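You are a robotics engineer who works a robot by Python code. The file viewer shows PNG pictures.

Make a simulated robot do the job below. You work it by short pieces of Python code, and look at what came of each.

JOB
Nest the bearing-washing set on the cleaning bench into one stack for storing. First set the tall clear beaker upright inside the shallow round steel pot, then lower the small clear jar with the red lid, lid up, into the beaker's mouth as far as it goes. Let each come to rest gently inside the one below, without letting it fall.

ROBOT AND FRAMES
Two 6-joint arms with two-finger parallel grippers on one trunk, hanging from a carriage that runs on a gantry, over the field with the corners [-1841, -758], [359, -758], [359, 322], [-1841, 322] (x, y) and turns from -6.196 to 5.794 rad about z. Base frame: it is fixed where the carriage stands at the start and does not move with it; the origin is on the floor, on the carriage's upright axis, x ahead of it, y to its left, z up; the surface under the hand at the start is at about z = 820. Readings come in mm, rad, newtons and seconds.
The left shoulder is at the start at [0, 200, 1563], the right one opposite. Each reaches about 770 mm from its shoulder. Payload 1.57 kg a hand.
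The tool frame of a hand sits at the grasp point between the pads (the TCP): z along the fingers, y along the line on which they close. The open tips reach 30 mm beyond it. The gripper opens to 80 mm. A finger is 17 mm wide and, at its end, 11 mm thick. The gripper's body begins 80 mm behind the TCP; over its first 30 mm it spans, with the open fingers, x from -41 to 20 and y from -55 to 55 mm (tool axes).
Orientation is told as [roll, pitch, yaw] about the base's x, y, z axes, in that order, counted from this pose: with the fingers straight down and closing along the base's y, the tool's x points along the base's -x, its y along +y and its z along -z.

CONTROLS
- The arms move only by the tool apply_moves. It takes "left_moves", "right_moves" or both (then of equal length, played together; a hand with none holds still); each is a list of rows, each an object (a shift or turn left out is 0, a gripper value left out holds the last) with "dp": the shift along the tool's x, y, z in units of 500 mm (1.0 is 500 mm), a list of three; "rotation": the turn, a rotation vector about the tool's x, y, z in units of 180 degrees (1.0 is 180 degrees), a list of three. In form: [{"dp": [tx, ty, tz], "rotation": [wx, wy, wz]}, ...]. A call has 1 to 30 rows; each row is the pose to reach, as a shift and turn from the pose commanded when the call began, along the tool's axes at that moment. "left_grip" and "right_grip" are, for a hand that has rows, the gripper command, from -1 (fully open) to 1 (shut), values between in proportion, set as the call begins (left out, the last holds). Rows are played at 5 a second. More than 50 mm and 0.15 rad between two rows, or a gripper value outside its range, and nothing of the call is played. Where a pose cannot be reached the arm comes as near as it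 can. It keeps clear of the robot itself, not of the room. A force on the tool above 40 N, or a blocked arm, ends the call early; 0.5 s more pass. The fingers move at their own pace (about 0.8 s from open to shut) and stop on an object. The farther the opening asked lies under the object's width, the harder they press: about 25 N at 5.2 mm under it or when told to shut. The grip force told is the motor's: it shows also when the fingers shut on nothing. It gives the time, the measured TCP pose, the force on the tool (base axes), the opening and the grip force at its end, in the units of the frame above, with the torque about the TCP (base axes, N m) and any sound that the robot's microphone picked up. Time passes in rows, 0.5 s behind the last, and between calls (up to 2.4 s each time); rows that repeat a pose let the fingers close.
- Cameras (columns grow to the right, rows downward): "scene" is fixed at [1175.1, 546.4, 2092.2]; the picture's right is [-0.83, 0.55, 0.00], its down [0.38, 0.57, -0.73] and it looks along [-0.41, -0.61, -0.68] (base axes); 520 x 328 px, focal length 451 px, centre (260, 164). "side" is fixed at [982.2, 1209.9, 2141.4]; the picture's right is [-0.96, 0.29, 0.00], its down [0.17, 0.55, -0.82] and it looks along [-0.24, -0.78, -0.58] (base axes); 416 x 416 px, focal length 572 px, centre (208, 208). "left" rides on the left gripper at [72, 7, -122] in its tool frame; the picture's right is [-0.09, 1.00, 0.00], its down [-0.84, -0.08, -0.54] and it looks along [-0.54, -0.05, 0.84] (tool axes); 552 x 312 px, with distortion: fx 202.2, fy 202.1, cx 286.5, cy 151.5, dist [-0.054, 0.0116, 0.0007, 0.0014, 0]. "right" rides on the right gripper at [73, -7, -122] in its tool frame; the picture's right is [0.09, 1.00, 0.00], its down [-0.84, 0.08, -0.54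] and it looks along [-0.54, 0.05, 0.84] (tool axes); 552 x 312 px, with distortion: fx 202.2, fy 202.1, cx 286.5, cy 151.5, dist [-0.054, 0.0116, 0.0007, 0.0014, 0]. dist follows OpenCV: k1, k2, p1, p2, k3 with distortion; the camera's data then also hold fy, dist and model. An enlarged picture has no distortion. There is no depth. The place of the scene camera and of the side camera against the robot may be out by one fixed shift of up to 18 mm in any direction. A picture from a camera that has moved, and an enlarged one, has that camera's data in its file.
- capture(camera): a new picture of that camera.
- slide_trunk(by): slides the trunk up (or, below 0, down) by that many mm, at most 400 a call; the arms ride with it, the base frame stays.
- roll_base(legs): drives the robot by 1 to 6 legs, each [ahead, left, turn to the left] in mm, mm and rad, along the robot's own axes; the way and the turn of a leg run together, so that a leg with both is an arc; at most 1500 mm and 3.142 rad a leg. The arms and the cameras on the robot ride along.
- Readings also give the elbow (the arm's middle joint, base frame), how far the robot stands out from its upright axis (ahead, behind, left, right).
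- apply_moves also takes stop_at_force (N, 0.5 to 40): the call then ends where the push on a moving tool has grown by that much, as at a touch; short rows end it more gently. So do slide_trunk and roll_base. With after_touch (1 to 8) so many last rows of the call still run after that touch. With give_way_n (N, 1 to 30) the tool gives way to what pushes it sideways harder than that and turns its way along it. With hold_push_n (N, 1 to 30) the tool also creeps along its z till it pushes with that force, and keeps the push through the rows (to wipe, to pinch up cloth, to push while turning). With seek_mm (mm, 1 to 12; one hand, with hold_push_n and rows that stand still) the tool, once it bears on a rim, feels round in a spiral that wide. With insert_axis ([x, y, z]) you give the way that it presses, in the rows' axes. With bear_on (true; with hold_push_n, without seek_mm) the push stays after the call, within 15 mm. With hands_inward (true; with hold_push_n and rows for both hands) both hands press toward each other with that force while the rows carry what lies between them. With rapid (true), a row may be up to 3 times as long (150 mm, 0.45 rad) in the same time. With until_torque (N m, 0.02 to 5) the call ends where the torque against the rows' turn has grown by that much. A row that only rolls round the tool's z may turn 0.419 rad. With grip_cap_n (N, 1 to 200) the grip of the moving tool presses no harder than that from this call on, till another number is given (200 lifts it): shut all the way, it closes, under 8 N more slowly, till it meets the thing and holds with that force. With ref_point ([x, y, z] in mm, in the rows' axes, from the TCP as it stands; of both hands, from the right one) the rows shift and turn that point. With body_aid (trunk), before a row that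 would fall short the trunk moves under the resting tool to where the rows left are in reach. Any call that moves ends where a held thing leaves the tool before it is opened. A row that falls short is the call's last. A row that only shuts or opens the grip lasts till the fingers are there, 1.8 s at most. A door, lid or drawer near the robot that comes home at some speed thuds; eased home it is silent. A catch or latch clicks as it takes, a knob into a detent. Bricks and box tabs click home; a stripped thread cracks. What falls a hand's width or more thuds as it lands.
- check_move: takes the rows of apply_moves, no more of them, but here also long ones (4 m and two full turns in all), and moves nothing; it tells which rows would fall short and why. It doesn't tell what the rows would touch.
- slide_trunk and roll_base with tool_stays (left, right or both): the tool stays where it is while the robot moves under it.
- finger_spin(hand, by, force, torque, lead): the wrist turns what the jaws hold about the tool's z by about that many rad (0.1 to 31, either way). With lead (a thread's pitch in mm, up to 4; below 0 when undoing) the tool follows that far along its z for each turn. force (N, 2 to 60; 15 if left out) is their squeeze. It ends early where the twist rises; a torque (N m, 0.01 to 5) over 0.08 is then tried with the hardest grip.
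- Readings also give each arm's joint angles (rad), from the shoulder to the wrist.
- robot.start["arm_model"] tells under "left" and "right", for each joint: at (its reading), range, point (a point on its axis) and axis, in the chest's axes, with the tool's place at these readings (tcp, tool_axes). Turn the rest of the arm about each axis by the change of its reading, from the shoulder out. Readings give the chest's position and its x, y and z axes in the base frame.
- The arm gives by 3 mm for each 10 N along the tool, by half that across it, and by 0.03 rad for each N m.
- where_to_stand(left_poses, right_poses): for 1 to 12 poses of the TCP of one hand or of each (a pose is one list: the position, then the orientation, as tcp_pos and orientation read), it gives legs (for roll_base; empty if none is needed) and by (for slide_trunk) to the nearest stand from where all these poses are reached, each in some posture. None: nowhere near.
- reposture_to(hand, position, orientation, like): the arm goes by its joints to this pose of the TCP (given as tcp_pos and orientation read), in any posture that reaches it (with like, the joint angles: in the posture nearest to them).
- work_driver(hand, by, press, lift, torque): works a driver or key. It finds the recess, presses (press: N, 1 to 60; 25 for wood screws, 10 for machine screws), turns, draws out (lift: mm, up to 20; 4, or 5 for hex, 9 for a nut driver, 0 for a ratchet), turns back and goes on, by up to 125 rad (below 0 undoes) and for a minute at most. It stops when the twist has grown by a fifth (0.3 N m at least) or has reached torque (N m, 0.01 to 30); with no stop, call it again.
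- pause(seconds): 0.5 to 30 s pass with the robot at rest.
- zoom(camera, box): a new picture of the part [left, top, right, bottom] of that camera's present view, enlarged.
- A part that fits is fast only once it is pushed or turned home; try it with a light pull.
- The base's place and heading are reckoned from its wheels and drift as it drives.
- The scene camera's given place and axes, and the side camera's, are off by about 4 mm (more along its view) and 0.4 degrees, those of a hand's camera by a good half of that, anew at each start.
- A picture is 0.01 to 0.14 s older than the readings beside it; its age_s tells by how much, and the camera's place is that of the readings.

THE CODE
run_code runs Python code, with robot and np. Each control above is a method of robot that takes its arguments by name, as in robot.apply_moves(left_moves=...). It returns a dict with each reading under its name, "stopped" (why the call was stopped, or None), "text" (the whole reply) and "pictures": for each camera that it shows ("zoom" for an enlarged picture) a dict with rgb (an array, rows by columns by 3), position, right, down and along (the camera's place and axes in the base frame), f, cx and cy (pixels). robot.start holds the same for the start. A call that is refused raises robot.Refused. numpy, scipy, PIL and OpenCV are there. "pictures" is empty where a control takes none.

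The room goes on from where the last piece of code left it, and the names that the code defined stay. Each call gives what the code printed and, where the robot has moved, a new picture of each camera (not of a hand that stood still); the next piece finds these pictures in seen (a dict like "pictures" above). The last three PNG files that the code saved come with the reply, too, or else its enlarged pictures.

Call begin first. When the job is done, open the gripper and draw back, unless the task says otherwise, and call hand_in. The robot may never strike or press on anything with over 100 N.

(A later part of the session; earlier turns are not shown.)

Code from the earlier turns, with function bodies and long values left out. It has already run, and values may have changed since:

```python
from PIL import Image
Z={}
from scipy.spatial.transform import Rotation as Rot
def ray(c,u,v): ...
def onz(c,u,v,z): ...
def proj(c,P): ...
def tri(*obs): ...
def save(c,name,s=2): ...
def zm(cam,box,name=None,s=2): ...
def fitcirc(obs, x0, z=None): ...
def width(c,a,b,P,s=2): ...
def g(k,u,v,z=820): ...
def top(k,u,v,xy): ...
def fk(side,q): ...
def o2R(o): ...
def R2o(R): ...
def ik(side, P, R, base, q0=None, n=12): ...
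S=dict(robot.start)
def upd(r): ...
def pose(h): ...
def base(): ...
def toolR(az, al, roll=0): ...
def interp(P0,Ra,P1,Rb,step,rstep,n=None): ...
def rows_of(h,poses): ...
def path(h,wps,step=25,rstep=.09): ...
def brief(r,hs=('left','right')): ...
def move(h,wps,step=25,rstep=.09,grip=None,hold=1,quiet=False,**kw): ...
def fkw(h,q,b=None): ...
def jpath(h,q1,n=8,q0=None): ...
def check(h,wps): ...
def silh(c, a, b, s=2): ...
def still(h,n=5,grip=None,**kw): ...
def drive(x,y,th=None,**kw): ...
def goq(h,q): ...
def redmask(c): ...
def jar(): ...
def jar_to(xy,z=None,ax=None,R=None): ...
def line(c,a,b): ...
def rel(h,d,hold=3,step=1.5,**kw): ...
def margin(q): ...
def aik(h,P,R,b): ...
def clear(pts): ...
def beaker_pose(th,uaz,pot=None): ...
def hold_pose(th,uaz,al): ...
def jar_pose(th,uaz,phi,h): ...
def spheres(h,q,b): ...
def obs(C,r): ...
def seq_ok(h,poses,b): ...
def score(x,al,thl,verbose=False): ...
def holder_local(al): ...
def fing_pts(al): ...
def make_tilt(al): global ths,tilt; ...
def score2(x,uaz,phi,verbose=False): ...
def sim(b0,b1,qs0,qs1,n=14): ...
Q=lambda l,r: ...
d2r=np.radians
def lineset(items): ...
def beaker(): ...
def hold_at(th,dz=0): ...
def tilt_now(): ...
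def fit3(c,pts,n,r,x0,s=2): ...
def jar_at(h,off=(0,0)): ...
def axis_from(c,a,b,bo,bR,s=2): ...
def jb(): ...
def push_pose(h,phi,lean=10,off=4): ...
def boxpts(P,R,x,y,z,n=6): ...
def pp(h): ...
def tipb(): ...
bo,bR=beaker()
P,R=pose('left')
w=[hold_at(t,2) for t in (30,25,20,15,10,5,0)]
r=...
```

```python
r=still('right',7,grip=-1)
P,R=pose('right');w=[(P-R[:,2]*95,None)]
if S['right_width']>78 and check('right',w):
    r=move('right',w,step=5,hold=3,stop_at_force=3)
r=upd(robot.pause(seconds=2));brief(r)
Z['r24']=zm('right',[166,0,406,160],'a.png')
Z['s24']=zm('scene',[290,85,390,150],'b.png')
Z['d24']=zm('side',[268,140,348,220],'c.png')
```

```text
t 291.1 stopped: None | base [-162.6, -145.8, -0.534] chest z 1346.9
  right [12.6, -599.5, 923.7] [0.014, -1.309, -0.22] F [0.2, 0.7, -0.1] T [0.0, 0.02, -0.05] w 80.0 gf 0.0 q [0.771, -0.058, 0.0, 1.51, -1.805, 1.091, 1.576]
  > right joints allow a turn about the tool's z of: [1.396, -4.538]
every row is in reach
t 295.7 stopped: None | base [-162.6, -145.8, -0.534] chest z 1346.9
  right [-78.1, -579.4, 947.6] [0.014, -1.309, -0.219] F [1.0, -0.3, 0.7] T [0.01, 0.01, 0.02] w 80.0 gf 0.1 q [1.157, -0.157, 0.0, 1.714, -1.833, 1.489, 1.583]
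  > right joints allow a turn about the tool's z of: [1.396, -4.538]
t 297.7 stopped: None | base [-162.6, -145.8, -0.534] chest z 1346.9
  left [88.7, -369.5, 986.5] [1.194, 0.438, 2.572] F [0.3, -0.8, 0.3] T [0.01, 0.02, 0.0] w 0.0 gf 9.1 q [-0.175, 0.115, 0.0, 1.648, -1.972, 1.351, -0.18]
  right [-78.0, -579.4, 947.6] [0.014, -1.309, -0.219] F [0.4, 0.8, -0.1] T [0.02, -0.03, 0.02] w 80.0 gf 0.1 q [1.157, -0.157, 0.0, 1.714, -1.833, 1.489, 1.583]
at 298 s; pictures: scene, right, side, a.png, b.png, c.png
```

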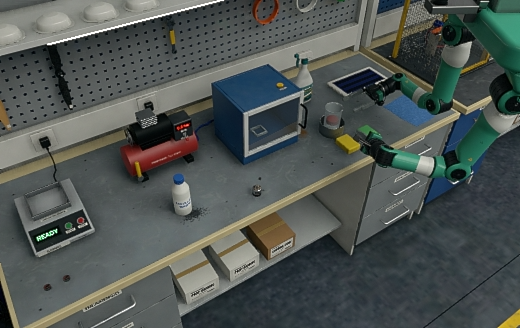

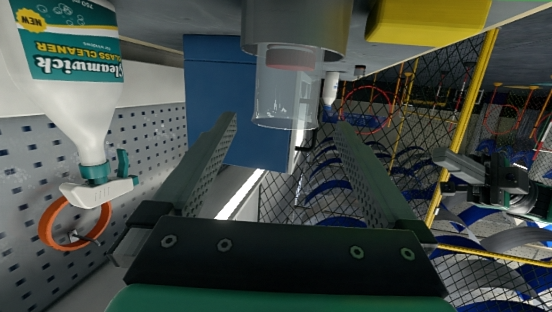

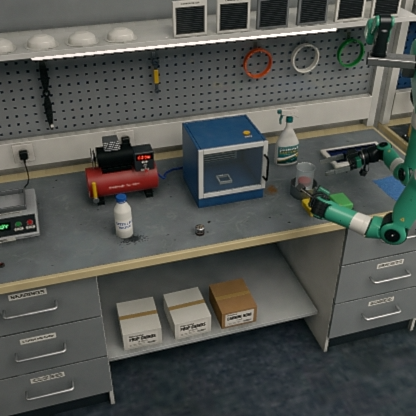

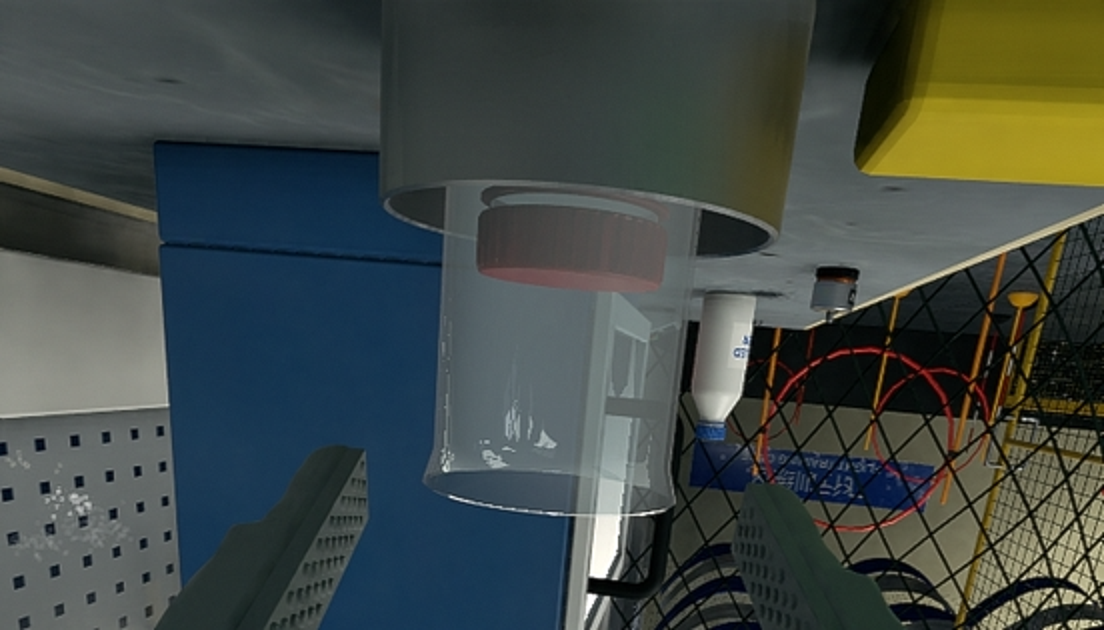

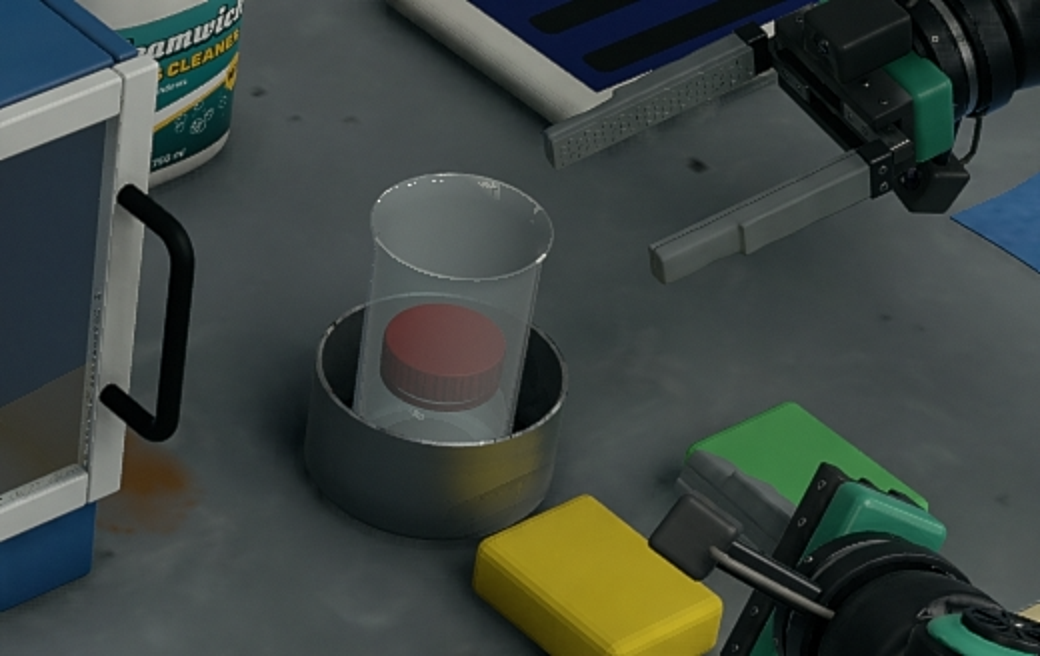

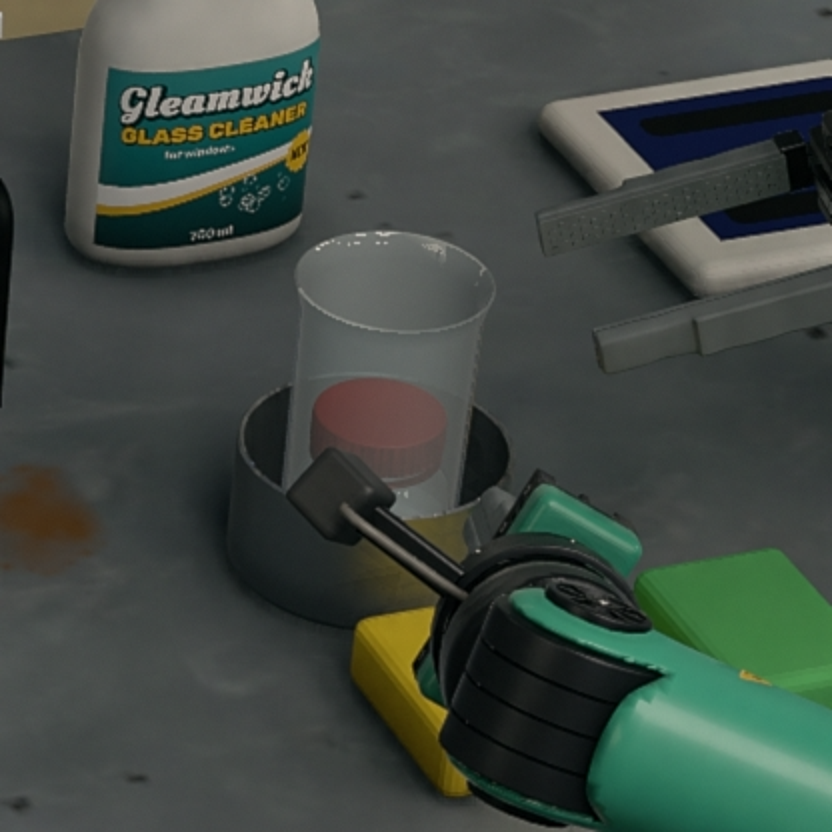

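```python
c=Z['r24'];az=d2r(-11)
ctr=np.array([17.5,-600.]);u=(ctr-c['position'][:2]);u/=np.linalg.norm(u)
print('lid top near edge',top('r24',570,273,ctr-26.3*u),'far',top('r24',570,290,ctr+26.3*u),'pot rim near',top('r24',585,186,ctr-54*u),'beaker rim near',top('r24',545,509,ctr-39*u))
r=upd(robot.slide_trunk(by=280));brief(r)
b=base();sh=np.array(b[:2])+Rot.from_euler('z',b[2]).apply([0,-199.6,0])[:2];d=ctr-sh;azr=np.degrees(np.arctan2(d[1],d[0]));print(np.linalg.norm(d),azr)
for al in (8,10,12):
    R=toolR(azr,al);P=np.r_[ctr+3*d/np.linalg.norm(d),1005]-30*R[:,2]
    print(al,P,aik('right',P,R,b))
```

```text
lid top near edge [  -8. -594.  889.] far [  44. -603.  889.] pot rim near [ -35. -588.  874.] beaker rim near [ -21. -593.  947.]
t 301.6 stopped: None | base [-162.6, -145.8, -0.534] chest z 1624.7
  left [87.5, -368.1, 1266.0] [1.194, 0.438, 2.572] F [0.5, 0.0, 0.5] T [0.03, 0.02, -0.04] w 0.0 gf 8.7 q [-0.173, 0.113, 0.0, 1.656, -1.974, 1.354, -0.171]
  right [-79.0, -580.9, 1227.6] [0.01, -1.31, -0.22] F [-0.1, -0.9, 0.1] T [0.01, 0.0, -0.06] w 80.0 gf 0.0 q [1.157, -0.159, 0.0, 1.724, -1.834, 1.491, 1.59]
398.8659554859247 -45.07071473659309
8 [  16.67 -599.17 1034.71] [array([ 0.25,  0.41,  0.  ,  0.85, -0.  , -1.12, -0.  ]), array([0.25, 0.41, 0.  , 0.85, 3.14, 1.12, 3.14])]
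10 [  15.94 -598.44 1034.54] [array([ 0.25,  0.37,  0.  ,  0.91, -0.  , -1.11, -0.  ]), array([0.25, 0.37, 0.  , 0.91, 3.14, 1.11, 3.14])]
12 [  15.21 -597.71 1034.34] [array([ 0.25,  0.34,  0.  ,  0.96, -0.  , -1.09, -0.  ]), array([0.25, 0.34, 0.  , 0.96, 3.14, 1.09, 3.14])]
at 302 s; pictures: scene, right, left, side
```

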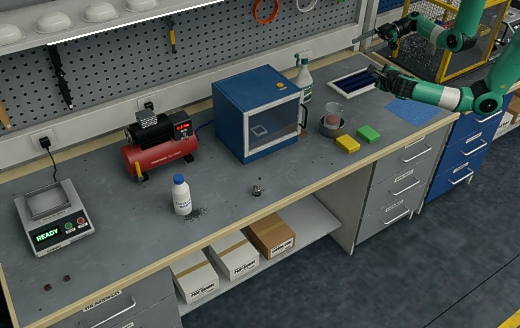

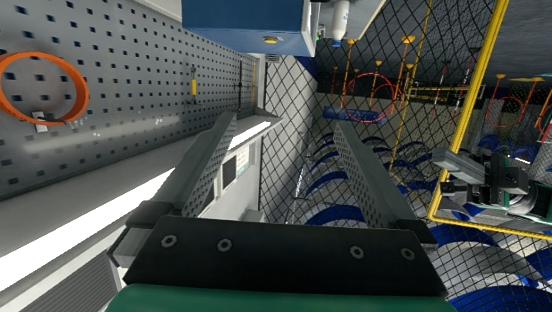

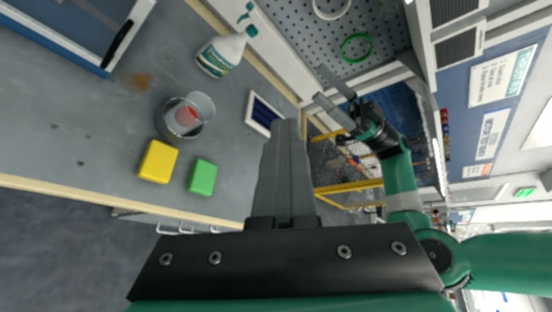

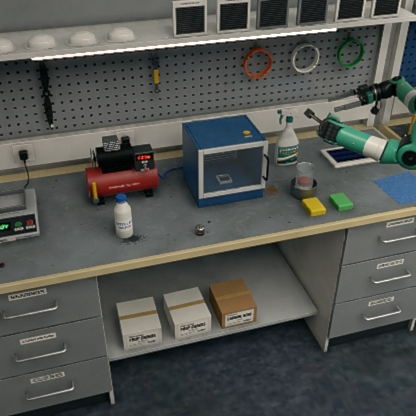

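```python
Rt=toolR(azr,12);ud=d/np.linalg.norm(d)
Pt=np.r_[ctr+4*ud,978]-30*Rt[:,2]
qt=aik('right',Pt,Rt,b)[0];print(Pt,qt,margin(qt))
rq=np.array(S['right_joint angles']);lq=np.array(S['left_joint angles'])
qa=np.array([.9,-.1,0,1.4,-1.2,.7,1.1]);qb=np.array([.6,.0,0,1.3,-.3,.35,.3]);qc=np.array([.45,.15,0,1.2,0,-.35,0]);qd=np.array([.3,.35,0,.9,0,-.8,0])
seqs=[rq,qa,qb,qc,qd,qt];w=[]
for a_,b_ in zip(seqs[:-1],seqs[1:]):
    sim(b,b,Q(lq,a_),Q(lq,b_));w+=jpath('right',b_,4,a_)
print(np.array([p+30*R[:,2] for p,R in w]).round(0).tolist())
check('right',w)
```

```text
[  15.92 -598.42 1007.34] [ 0.25  0.42  0.    0.69 -0.   -0.9  -0.  ] 0.0586949246152787
{'spray': 142, 'shelf': 131} self 126 jar tilt max 83 | left end [  88. -367. 1266.] right end [ -76. -696. 1229.]
{'spray': 139, 'shelf': 111} self 178 jar tilt max 83 | left end [  88. -367. 1266.] right end [ -43. -738. 1241.]
{'cab': 123, 'spray': 38, 'shelf': 126} self 140 jar tilt max 83 | left end [  88. -367. 1266.] right end [   7. -725. 1124.]
{'cab': 102, 'handle': 106, 'spray': 39, 'pot': 59} self 96 jar tilt max 83 | left end [  88. -367. 1266.] right end [  35. -648. 1043.]
{'cab': 102, 'handle': 106, 'spray': 119, 'sp1': 134, 'pot': 21} self 81 jar tilt max 83 | left end [  88. -367. 1266.] right end [  16. -598. 1007.]
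[[-37.0, -620.0, 1239.0], [-35.0, -655.0, 1251.0], [-42.0, -689.0, 1248.0], [-55.0, -717.0, 1230.0], [-51.0, -733.0, 1249.0], [-47.0, -747.0, 1256.0], [-40.0, -758.0, 1254.0], [-28.0, -763.0, 1243.0], [-19.0, -773.0, 1209.0], [-8.0, -774.0, 1173.0], [6.0, -765.0, 1139.0], [21.0, -746.0, 1108.0], [32.0, -729.0, 1079.0], [39.0, -707.0, 1053.0], [43.0, -683.0, 1032.0], [44.0, -657.0, 1016.0], [39.0, -644.0, 1005.0], [34.0, -631.0, 995.0], [27.0, -617.0, 986.0], [20.0, -603.0, 978.0]]
every row is in reach
at 302 s; pictures: scene, side
```

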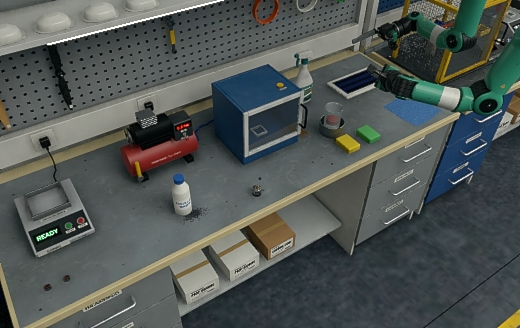

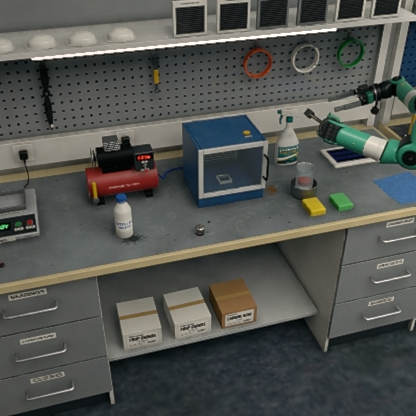

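```python
P,R=pose('left');wl=[(P+[50,90,0],None)]
if check('left',wl): r=move('left',wl,step=20,hold=2)
lq=np.array(S['left_joint angles'])
qa=np.array([.8,-.15,0,1.4,-1.2,.7,1.1]);qb=np.array([.4,-.15,0,1.4,-.3,.3,.3]);qc=np.array([.27,.05,0,1.3,0,-.45,0]);qd=np.array([.25,.3,0,.95,0,-.85,0])
seqs=[rq,qa,qb,qc,qd,qt];w=[]
for a_,b_ in zip(seqs[:-1],seqs[1:]):
    sim(b,b,Q(lq,a_),Q(lq,b_));w+=jpath('right',b_,4,a_)
tips=np.array([p+30*R[:,2] for p,R in w]);print(tips.round(0).tolist())
dmin=min(min(v for k,v in obs(*spheres('right',a_+(b_-a_)*t,b)).items() if k!='pot') for a_,b_ in zip(seqs[:-1],seqs[1:]) for t in np.linspace(0,1,8));print(dmin)
if dmin>55 and check('right',w):
    r=still('right',6,grip=1,grip_cap_n=10)
    r=move('right',w,step=20,rstep=.08,hold=3)
    Z['r25']=zm('right',[196,20,376,160],'a.png')
    Z['s25']=zm('scene',[290,85,390,150],'b.png')
    Z['d25']=zm('side',[268,130,348,210],'c.png')
```

```text
every row is in reach
t 303.3 stopped: None | base [-162.6, -145.8, -0.534] chest z 1624.7
  left [137.1, -278.3, 1267.6] [1.195, 0.441, 2.573] F [0.6, 0.0, 0.4] T [0.02, 0.03, -0.01] w 0.0 gf 9.4 q [0.169, 0.098, 0.0, 1.679, -1.897, 1.67, -0.286]
  > left joints allow a turn about the tool's z of: [2.618, -3.316]
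{'spray': 147} self 226 jar tilt max 83 | left end [ 137. -277. 1267.] right end [ -44. -656. 1210.]
{'spray': 147} self 211 jar tilt max 83 | left end [ 137. -277. 1267.] right end [   4. -647. 1207.]
{'cab': 86, 'handle': 102, 'spray': 104, 'pot': 123} self 184 jar tilt max 83 | left end [ 137. -277. 1267.] right end [  46. -639. 1100.]
{'cab': 86, 'handle': 92, 'spray': 120, 'pot': 47} self 179 jar tilt max 83 | left end [ 137. -277. 1267.] right end [  34. -615. 1032.]
{'cab': 105, 'handle': 105, 'sp1': 134, 'pot': 21} self 179 jar tilt max 83 | left end [ 137. -277. 1267.] right end [  16. -598. 1007.]
[[-29.0, -610.0, 1236.0], [-19.0, -634.0, 1242.0], [-17.0, -657.0, 1234.0], [-21.0, -675.0, 1209.0], [-11.0, -680.0, 1225.0], [-2.0, -682.0, 1229.0], [9.0, -679.0, 1222.0], [24.0, -670.0, 1206.0], [32.0, -681.0, 1172.0], [41.0, -683.0, 1139.0], [51.0, -674.0, 1108.0], [62.0, -656.0, 1081.0], [60.0, -651.0, 1056.0], [56.0, -644.0, 1034.0], [50.0, -635.0, 1017.0], [43.0, -624.0, 1004.0], [38.0, -619.0, 996.0], [32.0, -614.0, 989.0], [26.0, -609.0, 983.0], [20.0, -603.0, 978.0]]
86.40364759512846
every row is in reach
t 308.5 stopped: None | base [-162.6, -145.8, -0.534] chest z 1624.7
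  right [-79.3, -580.1, 1227.6] [0.013, -1.309, -0.216] F [0.4, 0.3, 0.1] T [0.01, -0.01, 0.01] w 0.0 gf 16.8 q [1.157, -0.159, 0.0, 1.726, -1.833, 1.492, 1.592]
  > right joints allow a turn about the tool's z of: [1.396, -4.538]
t 317.2 stopped: None | base [-162.6, -145.8, -0.534] chest z 1628.0
  right [17.7, -599.4, 1007.8] [-0.001, -0.213, -0.784] F [0.1, 0.3, -0.3] T [-0.03, -0.01, -0.03] w 0.0 gf 17.4 q [0.248, 0.436, 0.0, 0.649, 0.002, -0.873, -0.005]
  > right joints allow a turn about the tool's z of: [2.967, -2.967]
at 317 s; pictures: scene, right, left, side, a.png, b.png, c.png
```

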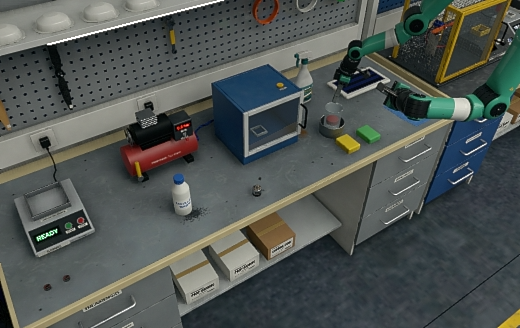

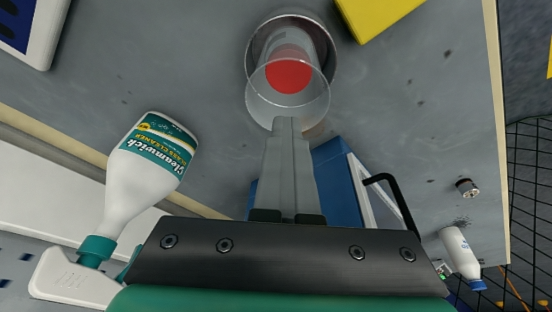

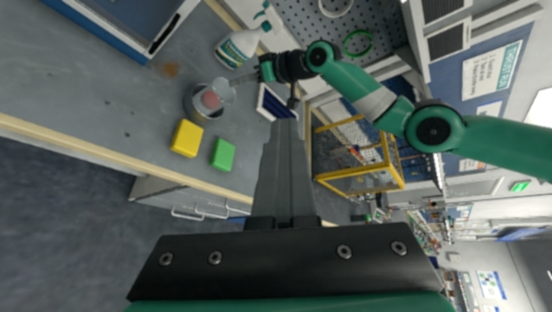

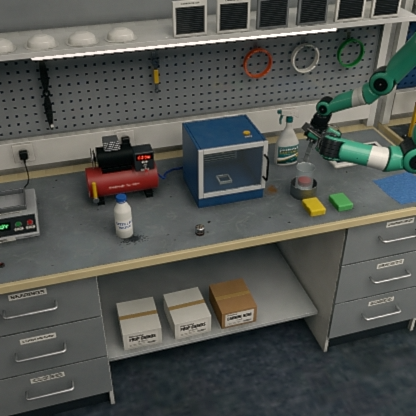

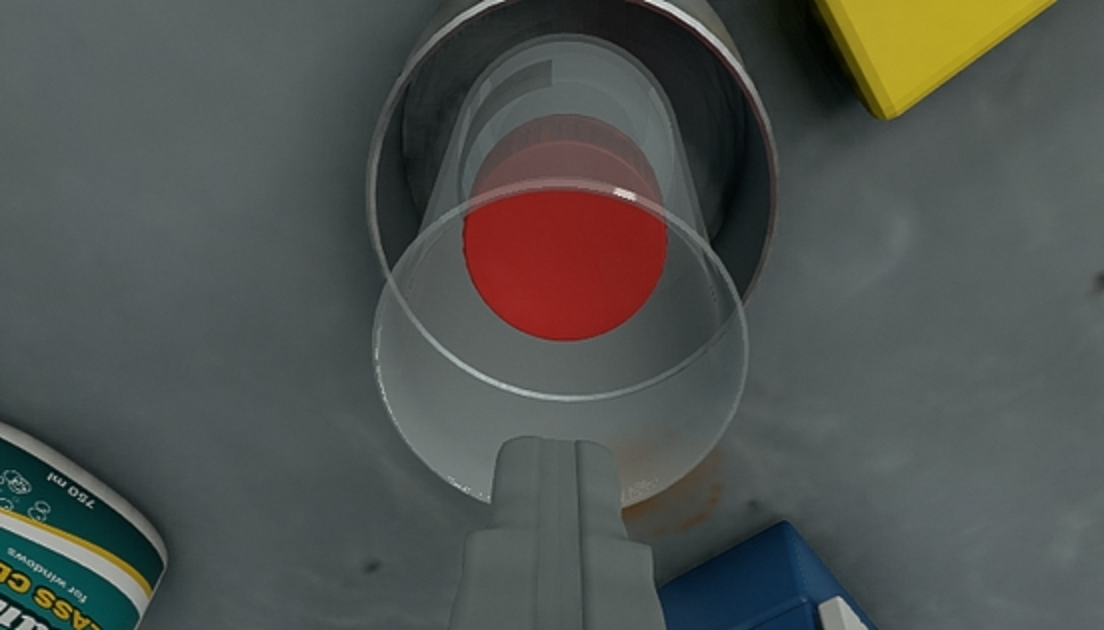

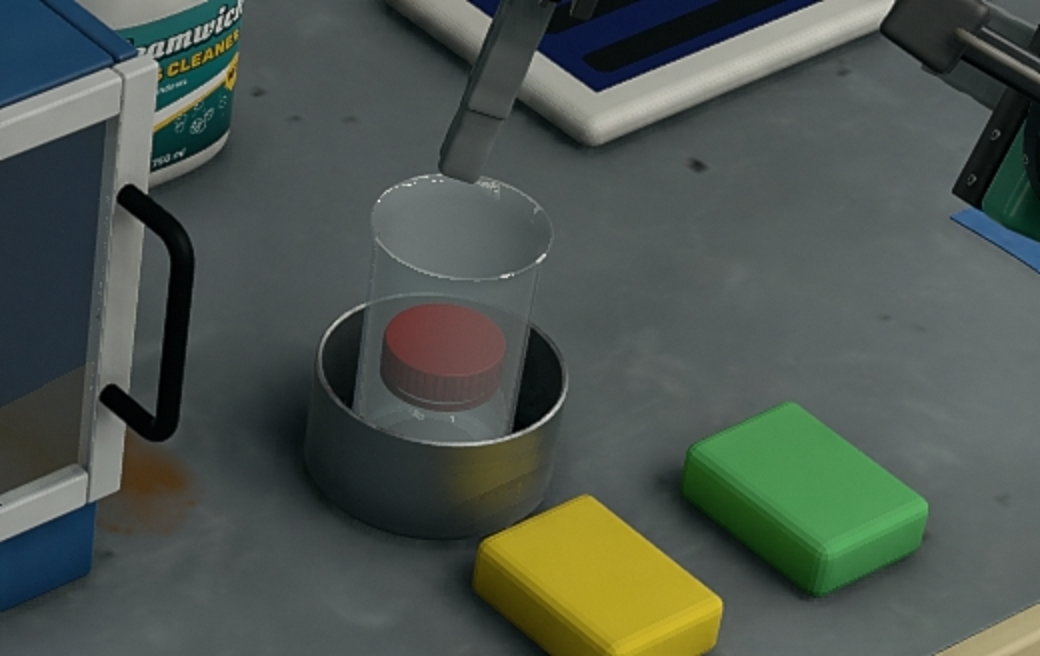

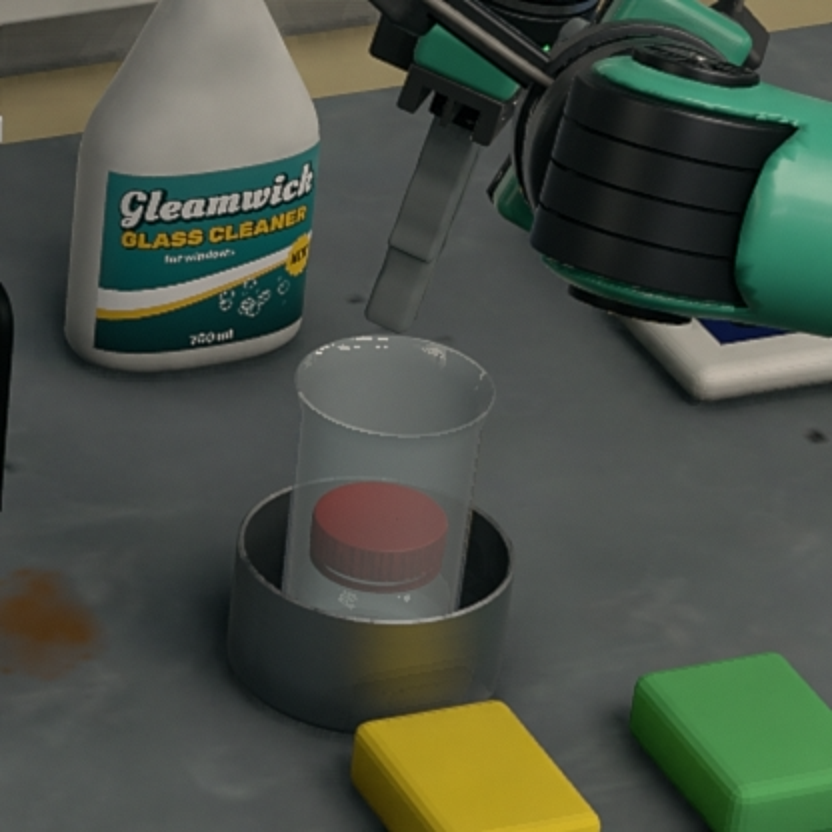

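```python
def tipr():
    P,R=pose('right');print('tip',P+30*R[:,2],'F',S['right_ft_force'])
r=upd(robot.slide_trunk(by=-80,stop_at_force=2.5));print(r['stopped']);tipr()
if not r['stopped']:
    P,R=pose('right')
    if check('right',[(P+[0,0,-13],None)]):
        r=rel('right',[0,0,-13],step=.7,stop_at_force=3);tipr()
    r=upd(robot.pause(seconds=1));brief(r,['right']);tipr()
Z['s26']=zm('scene',[290,85,390,150],'b.png')
Z['d26']=zm('side',[268,130,348,210],'c.png')
```

```text
None
tip [  23.13 -603.16  898.57] F [-0.5, -0.1, 0.5]
every row is in reach
t 325.8 stopped: stopped in row 13 (right hand): the force on the tool changed by as much as was asked; the commanded pose now lies on the row's line, as far along as the tool got | base [-162.6, -145.8, -0.534] chest z 1547.9
  right [17.0, -597.8, 921.1] [-0.001, -0.213, -0.784] F [0.1, 0.8, 0.8] T [-0.01, 0.0, 0.01] w 0.0 gf 16.8 q [0.248, 0.487, 0.0, 0.511, 0.002, -0.785, -0.005]
  > right joints allow a turn about the tool's z of: [2.967, -2.967]
  > stopped in row 13 (right hand): the force on the tool changed by as much as was asked; the commanded pose now lies on the row's line, as far along as the tool got
tip [  21.47 -602.3   891.78] F [0.1, 0.8, 0.8]
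t 326.8 stopped: None | base [-162.6, -145.8, -0.534] chest z 1547.9
  right [17.0, -597.8, 921.0] [-0.001, -0.213, -0.784] F [0.4, -0.2, 0.3] T [-0.02, 0.01, 0.0] w 0.0 gf 17.3 q [0.248, 0.487, 0.0, 0.511, 0.002, -0.785, -0.007]
tip [  21.47 -602.3   891.68] F [0.4, -0.2, 0.3]
at 327 s; pictures: scene, right, left, side, b.png, c.png
```

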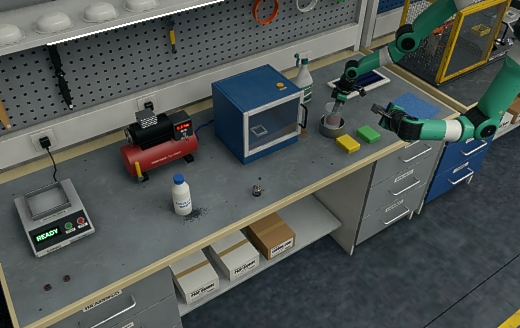

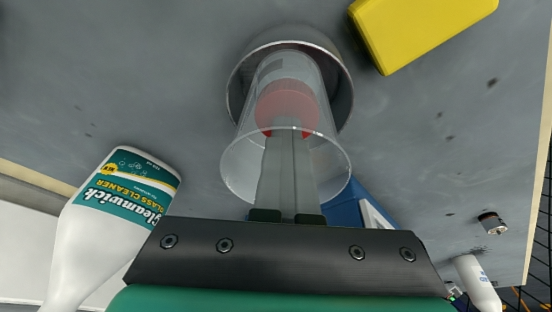

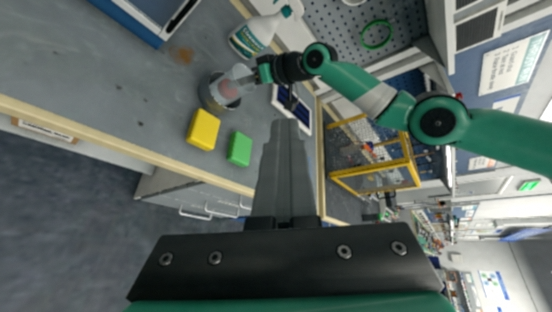

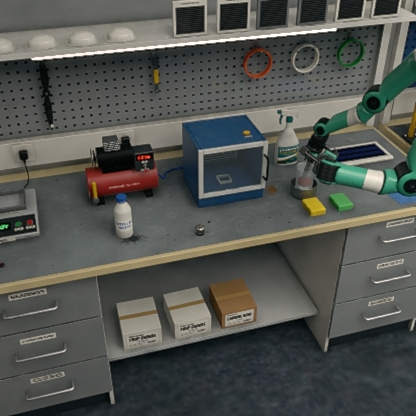

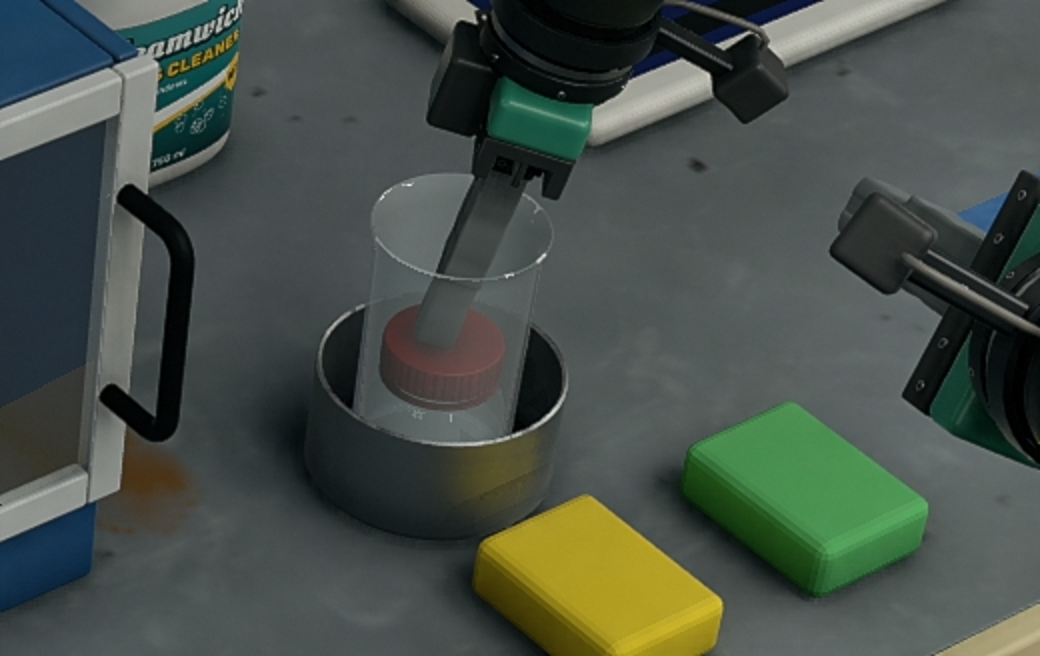

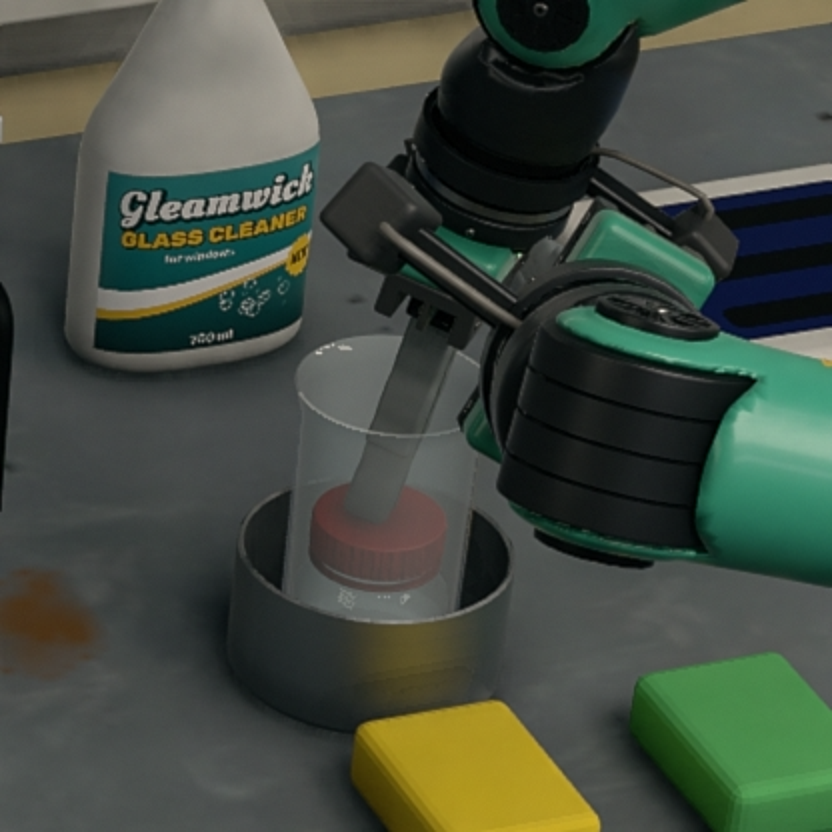

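```python
r=upd(robot.slide_trunk(by=85,stop_at_force=4));print(r['stopped']);tipr()
P,R=pose('right')
if (P+30*R[:,2])[2]>968:
    b=base();r=drive(b[0]-120,b[1]+280);brief(r)
    z=[{'dp':[0,0,0],'rotation':[0,0,0]}]*7
    r=upd(robot.apply_moves(left_moves=z,right_moves=z,left_grip=-1,right_grip=-1))
    r=upd(robot.pause(seconds=3));brief(r)
Z['s27']=zm('scene',[290,85,390,150],'a.png')
Z['d27']=zm('side',[268,140,348,220],'b.png')
fin=robot.capture(camera='scene')['pictures']['scene']
Image.fromarray(np.vstack([robot.start['pictures']['scene']['rgb'],fin['rgb']])).resize((1040,1312),Image.BICUBIC).save('c.png')
```

```text
None
tip [  21.73 -604.56  976.47] F [-0.2, 0.5, 1.1]
t 334.6 stopped: None | base [-277.9, 133.4, -0.542] chest z 1633.0
  left [18.3, 0.9, 1272.6] [1.194, 0.439, 2.57] F [0.0, 0.6, 0.2] T [-0.02, 0.02, 0.05] w 0.0 gf 9.4 q [0.169, 0.099, 0.0, 1.665, -1.899, 1.665, -0.297]
  right [-101.0, -320.3, 1005.7] [-0.001, -0.213, -0.784] F [0.3, 0.0, 0.0] T [-0.04, 0.0, 0.02] w 0.0 gf 17.0 q [0.248, 0.487, 0.0, 0.511, 0.002, -0.785, -0.007]
t 339.8 stopped: None | base [-277.9, 133.4, -0.542] chest z 1633.0
  left [18.5, 0.5, 1272.6] [1.194, 0.439, 2.57] F [0.8, -0.9, -0.1] T [0.02, -0.02, 0.0] w 79.7 gf 0.1 q [0.169, 0.099, 0.0, 1.665, -1.899, 1.667, -0.297]
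  right [-101.0, -320.6, 1005.8] [0.001, -0.214, -0.782] F [0.1, 0.6, 0.1] T [0.0, 0.0, 0.0] w 79.7 gf 0.1 q [0.248, 0.483, 0.0, 0.517, 0.002, -0.785, -0.007]
at 340 s; pictures: scene, right, left, side, a.png, b.png, c.png
```

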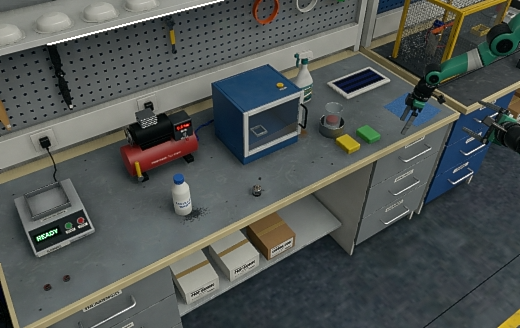

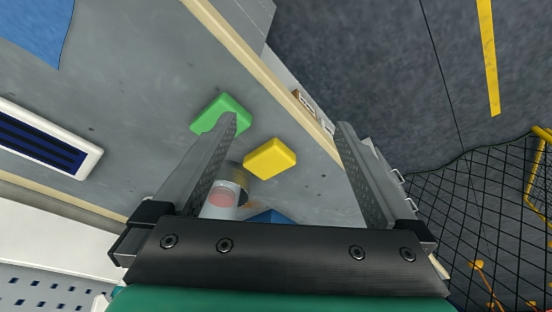

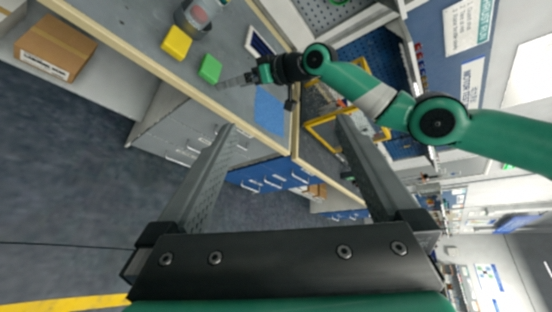

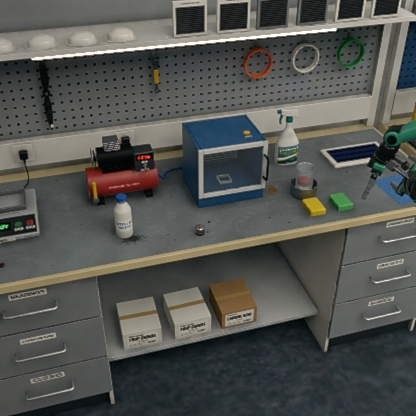

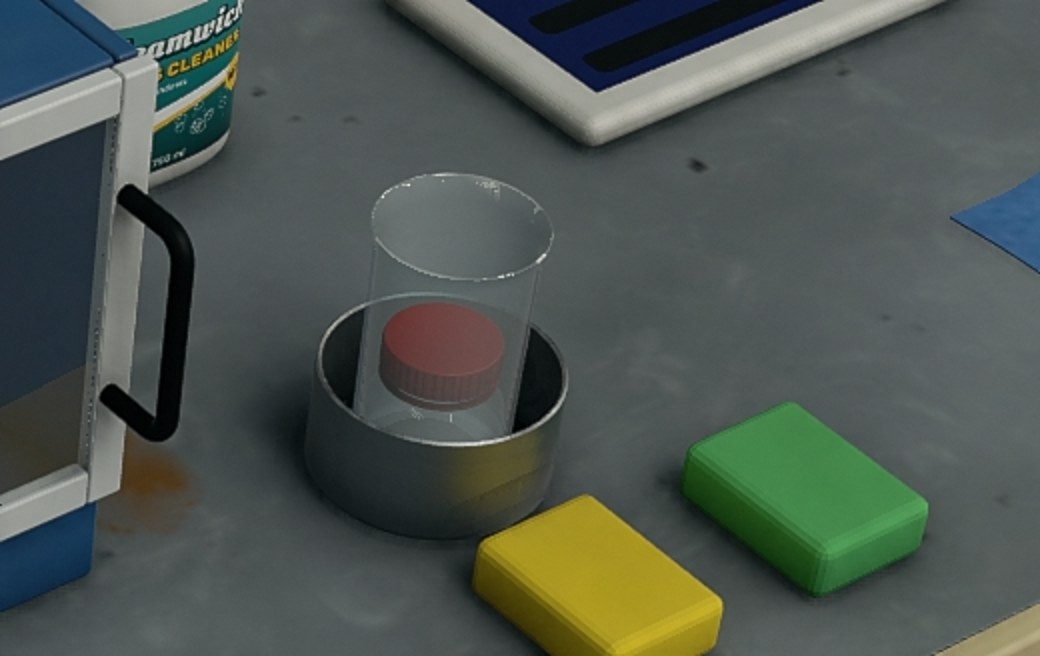

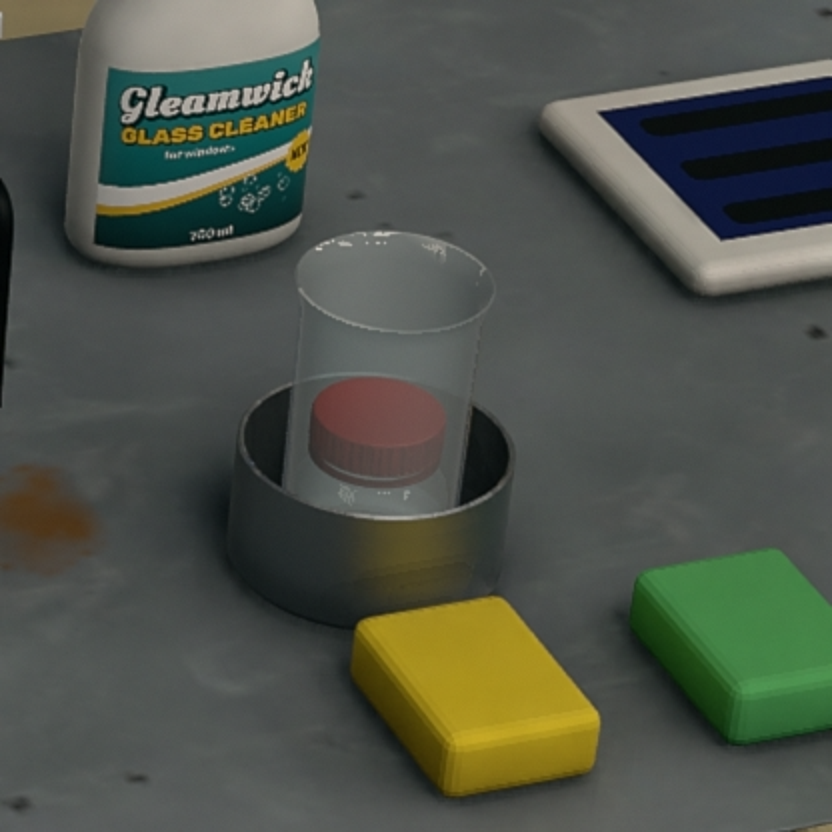

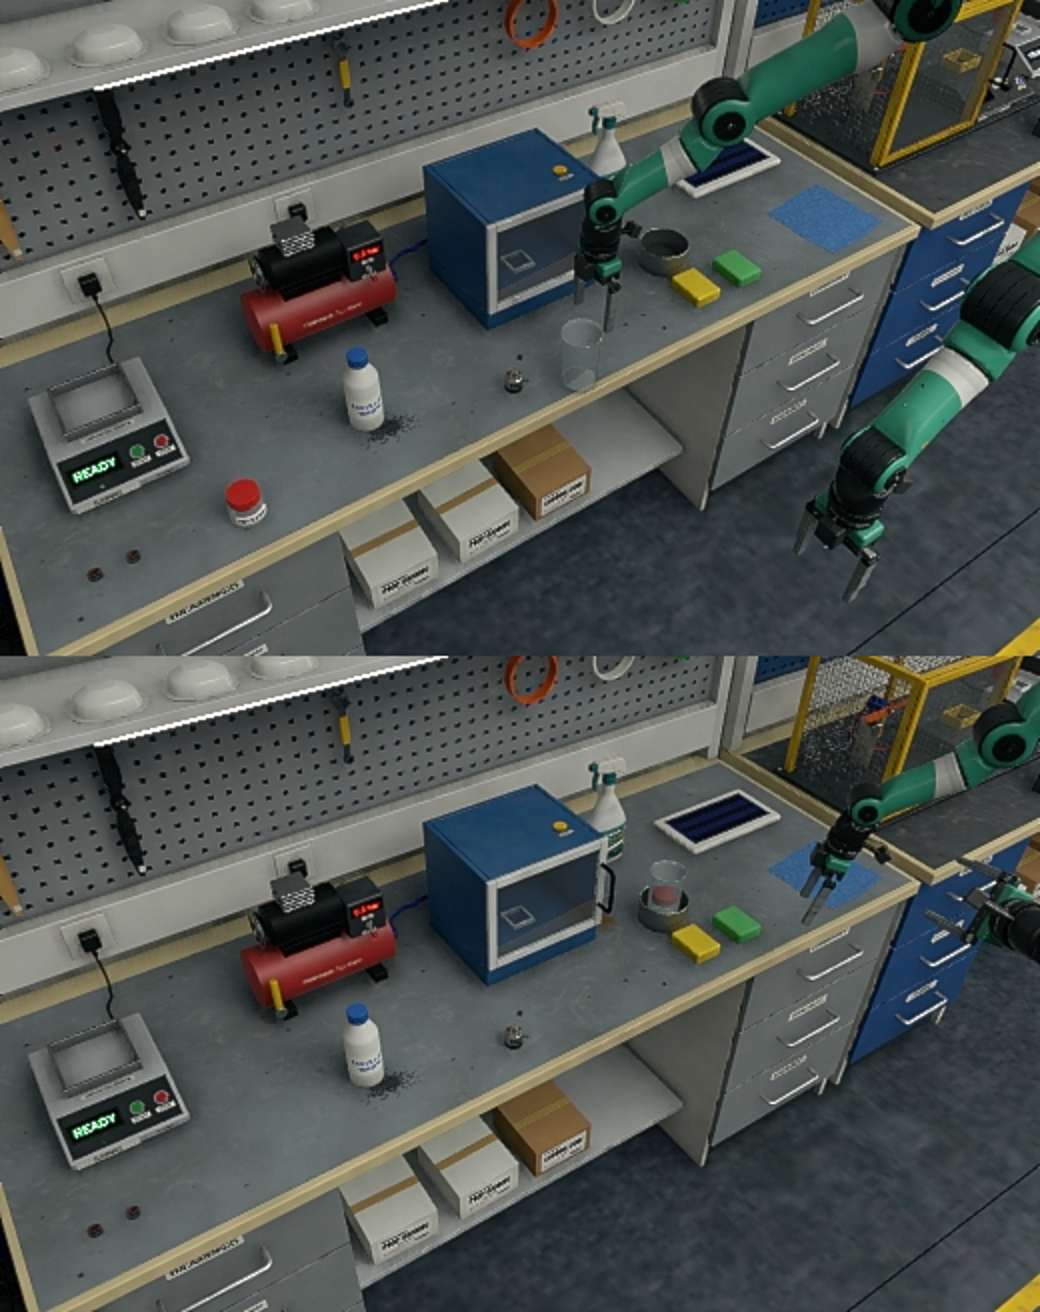

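Request:
hand_in()

```text
Handed in.
```

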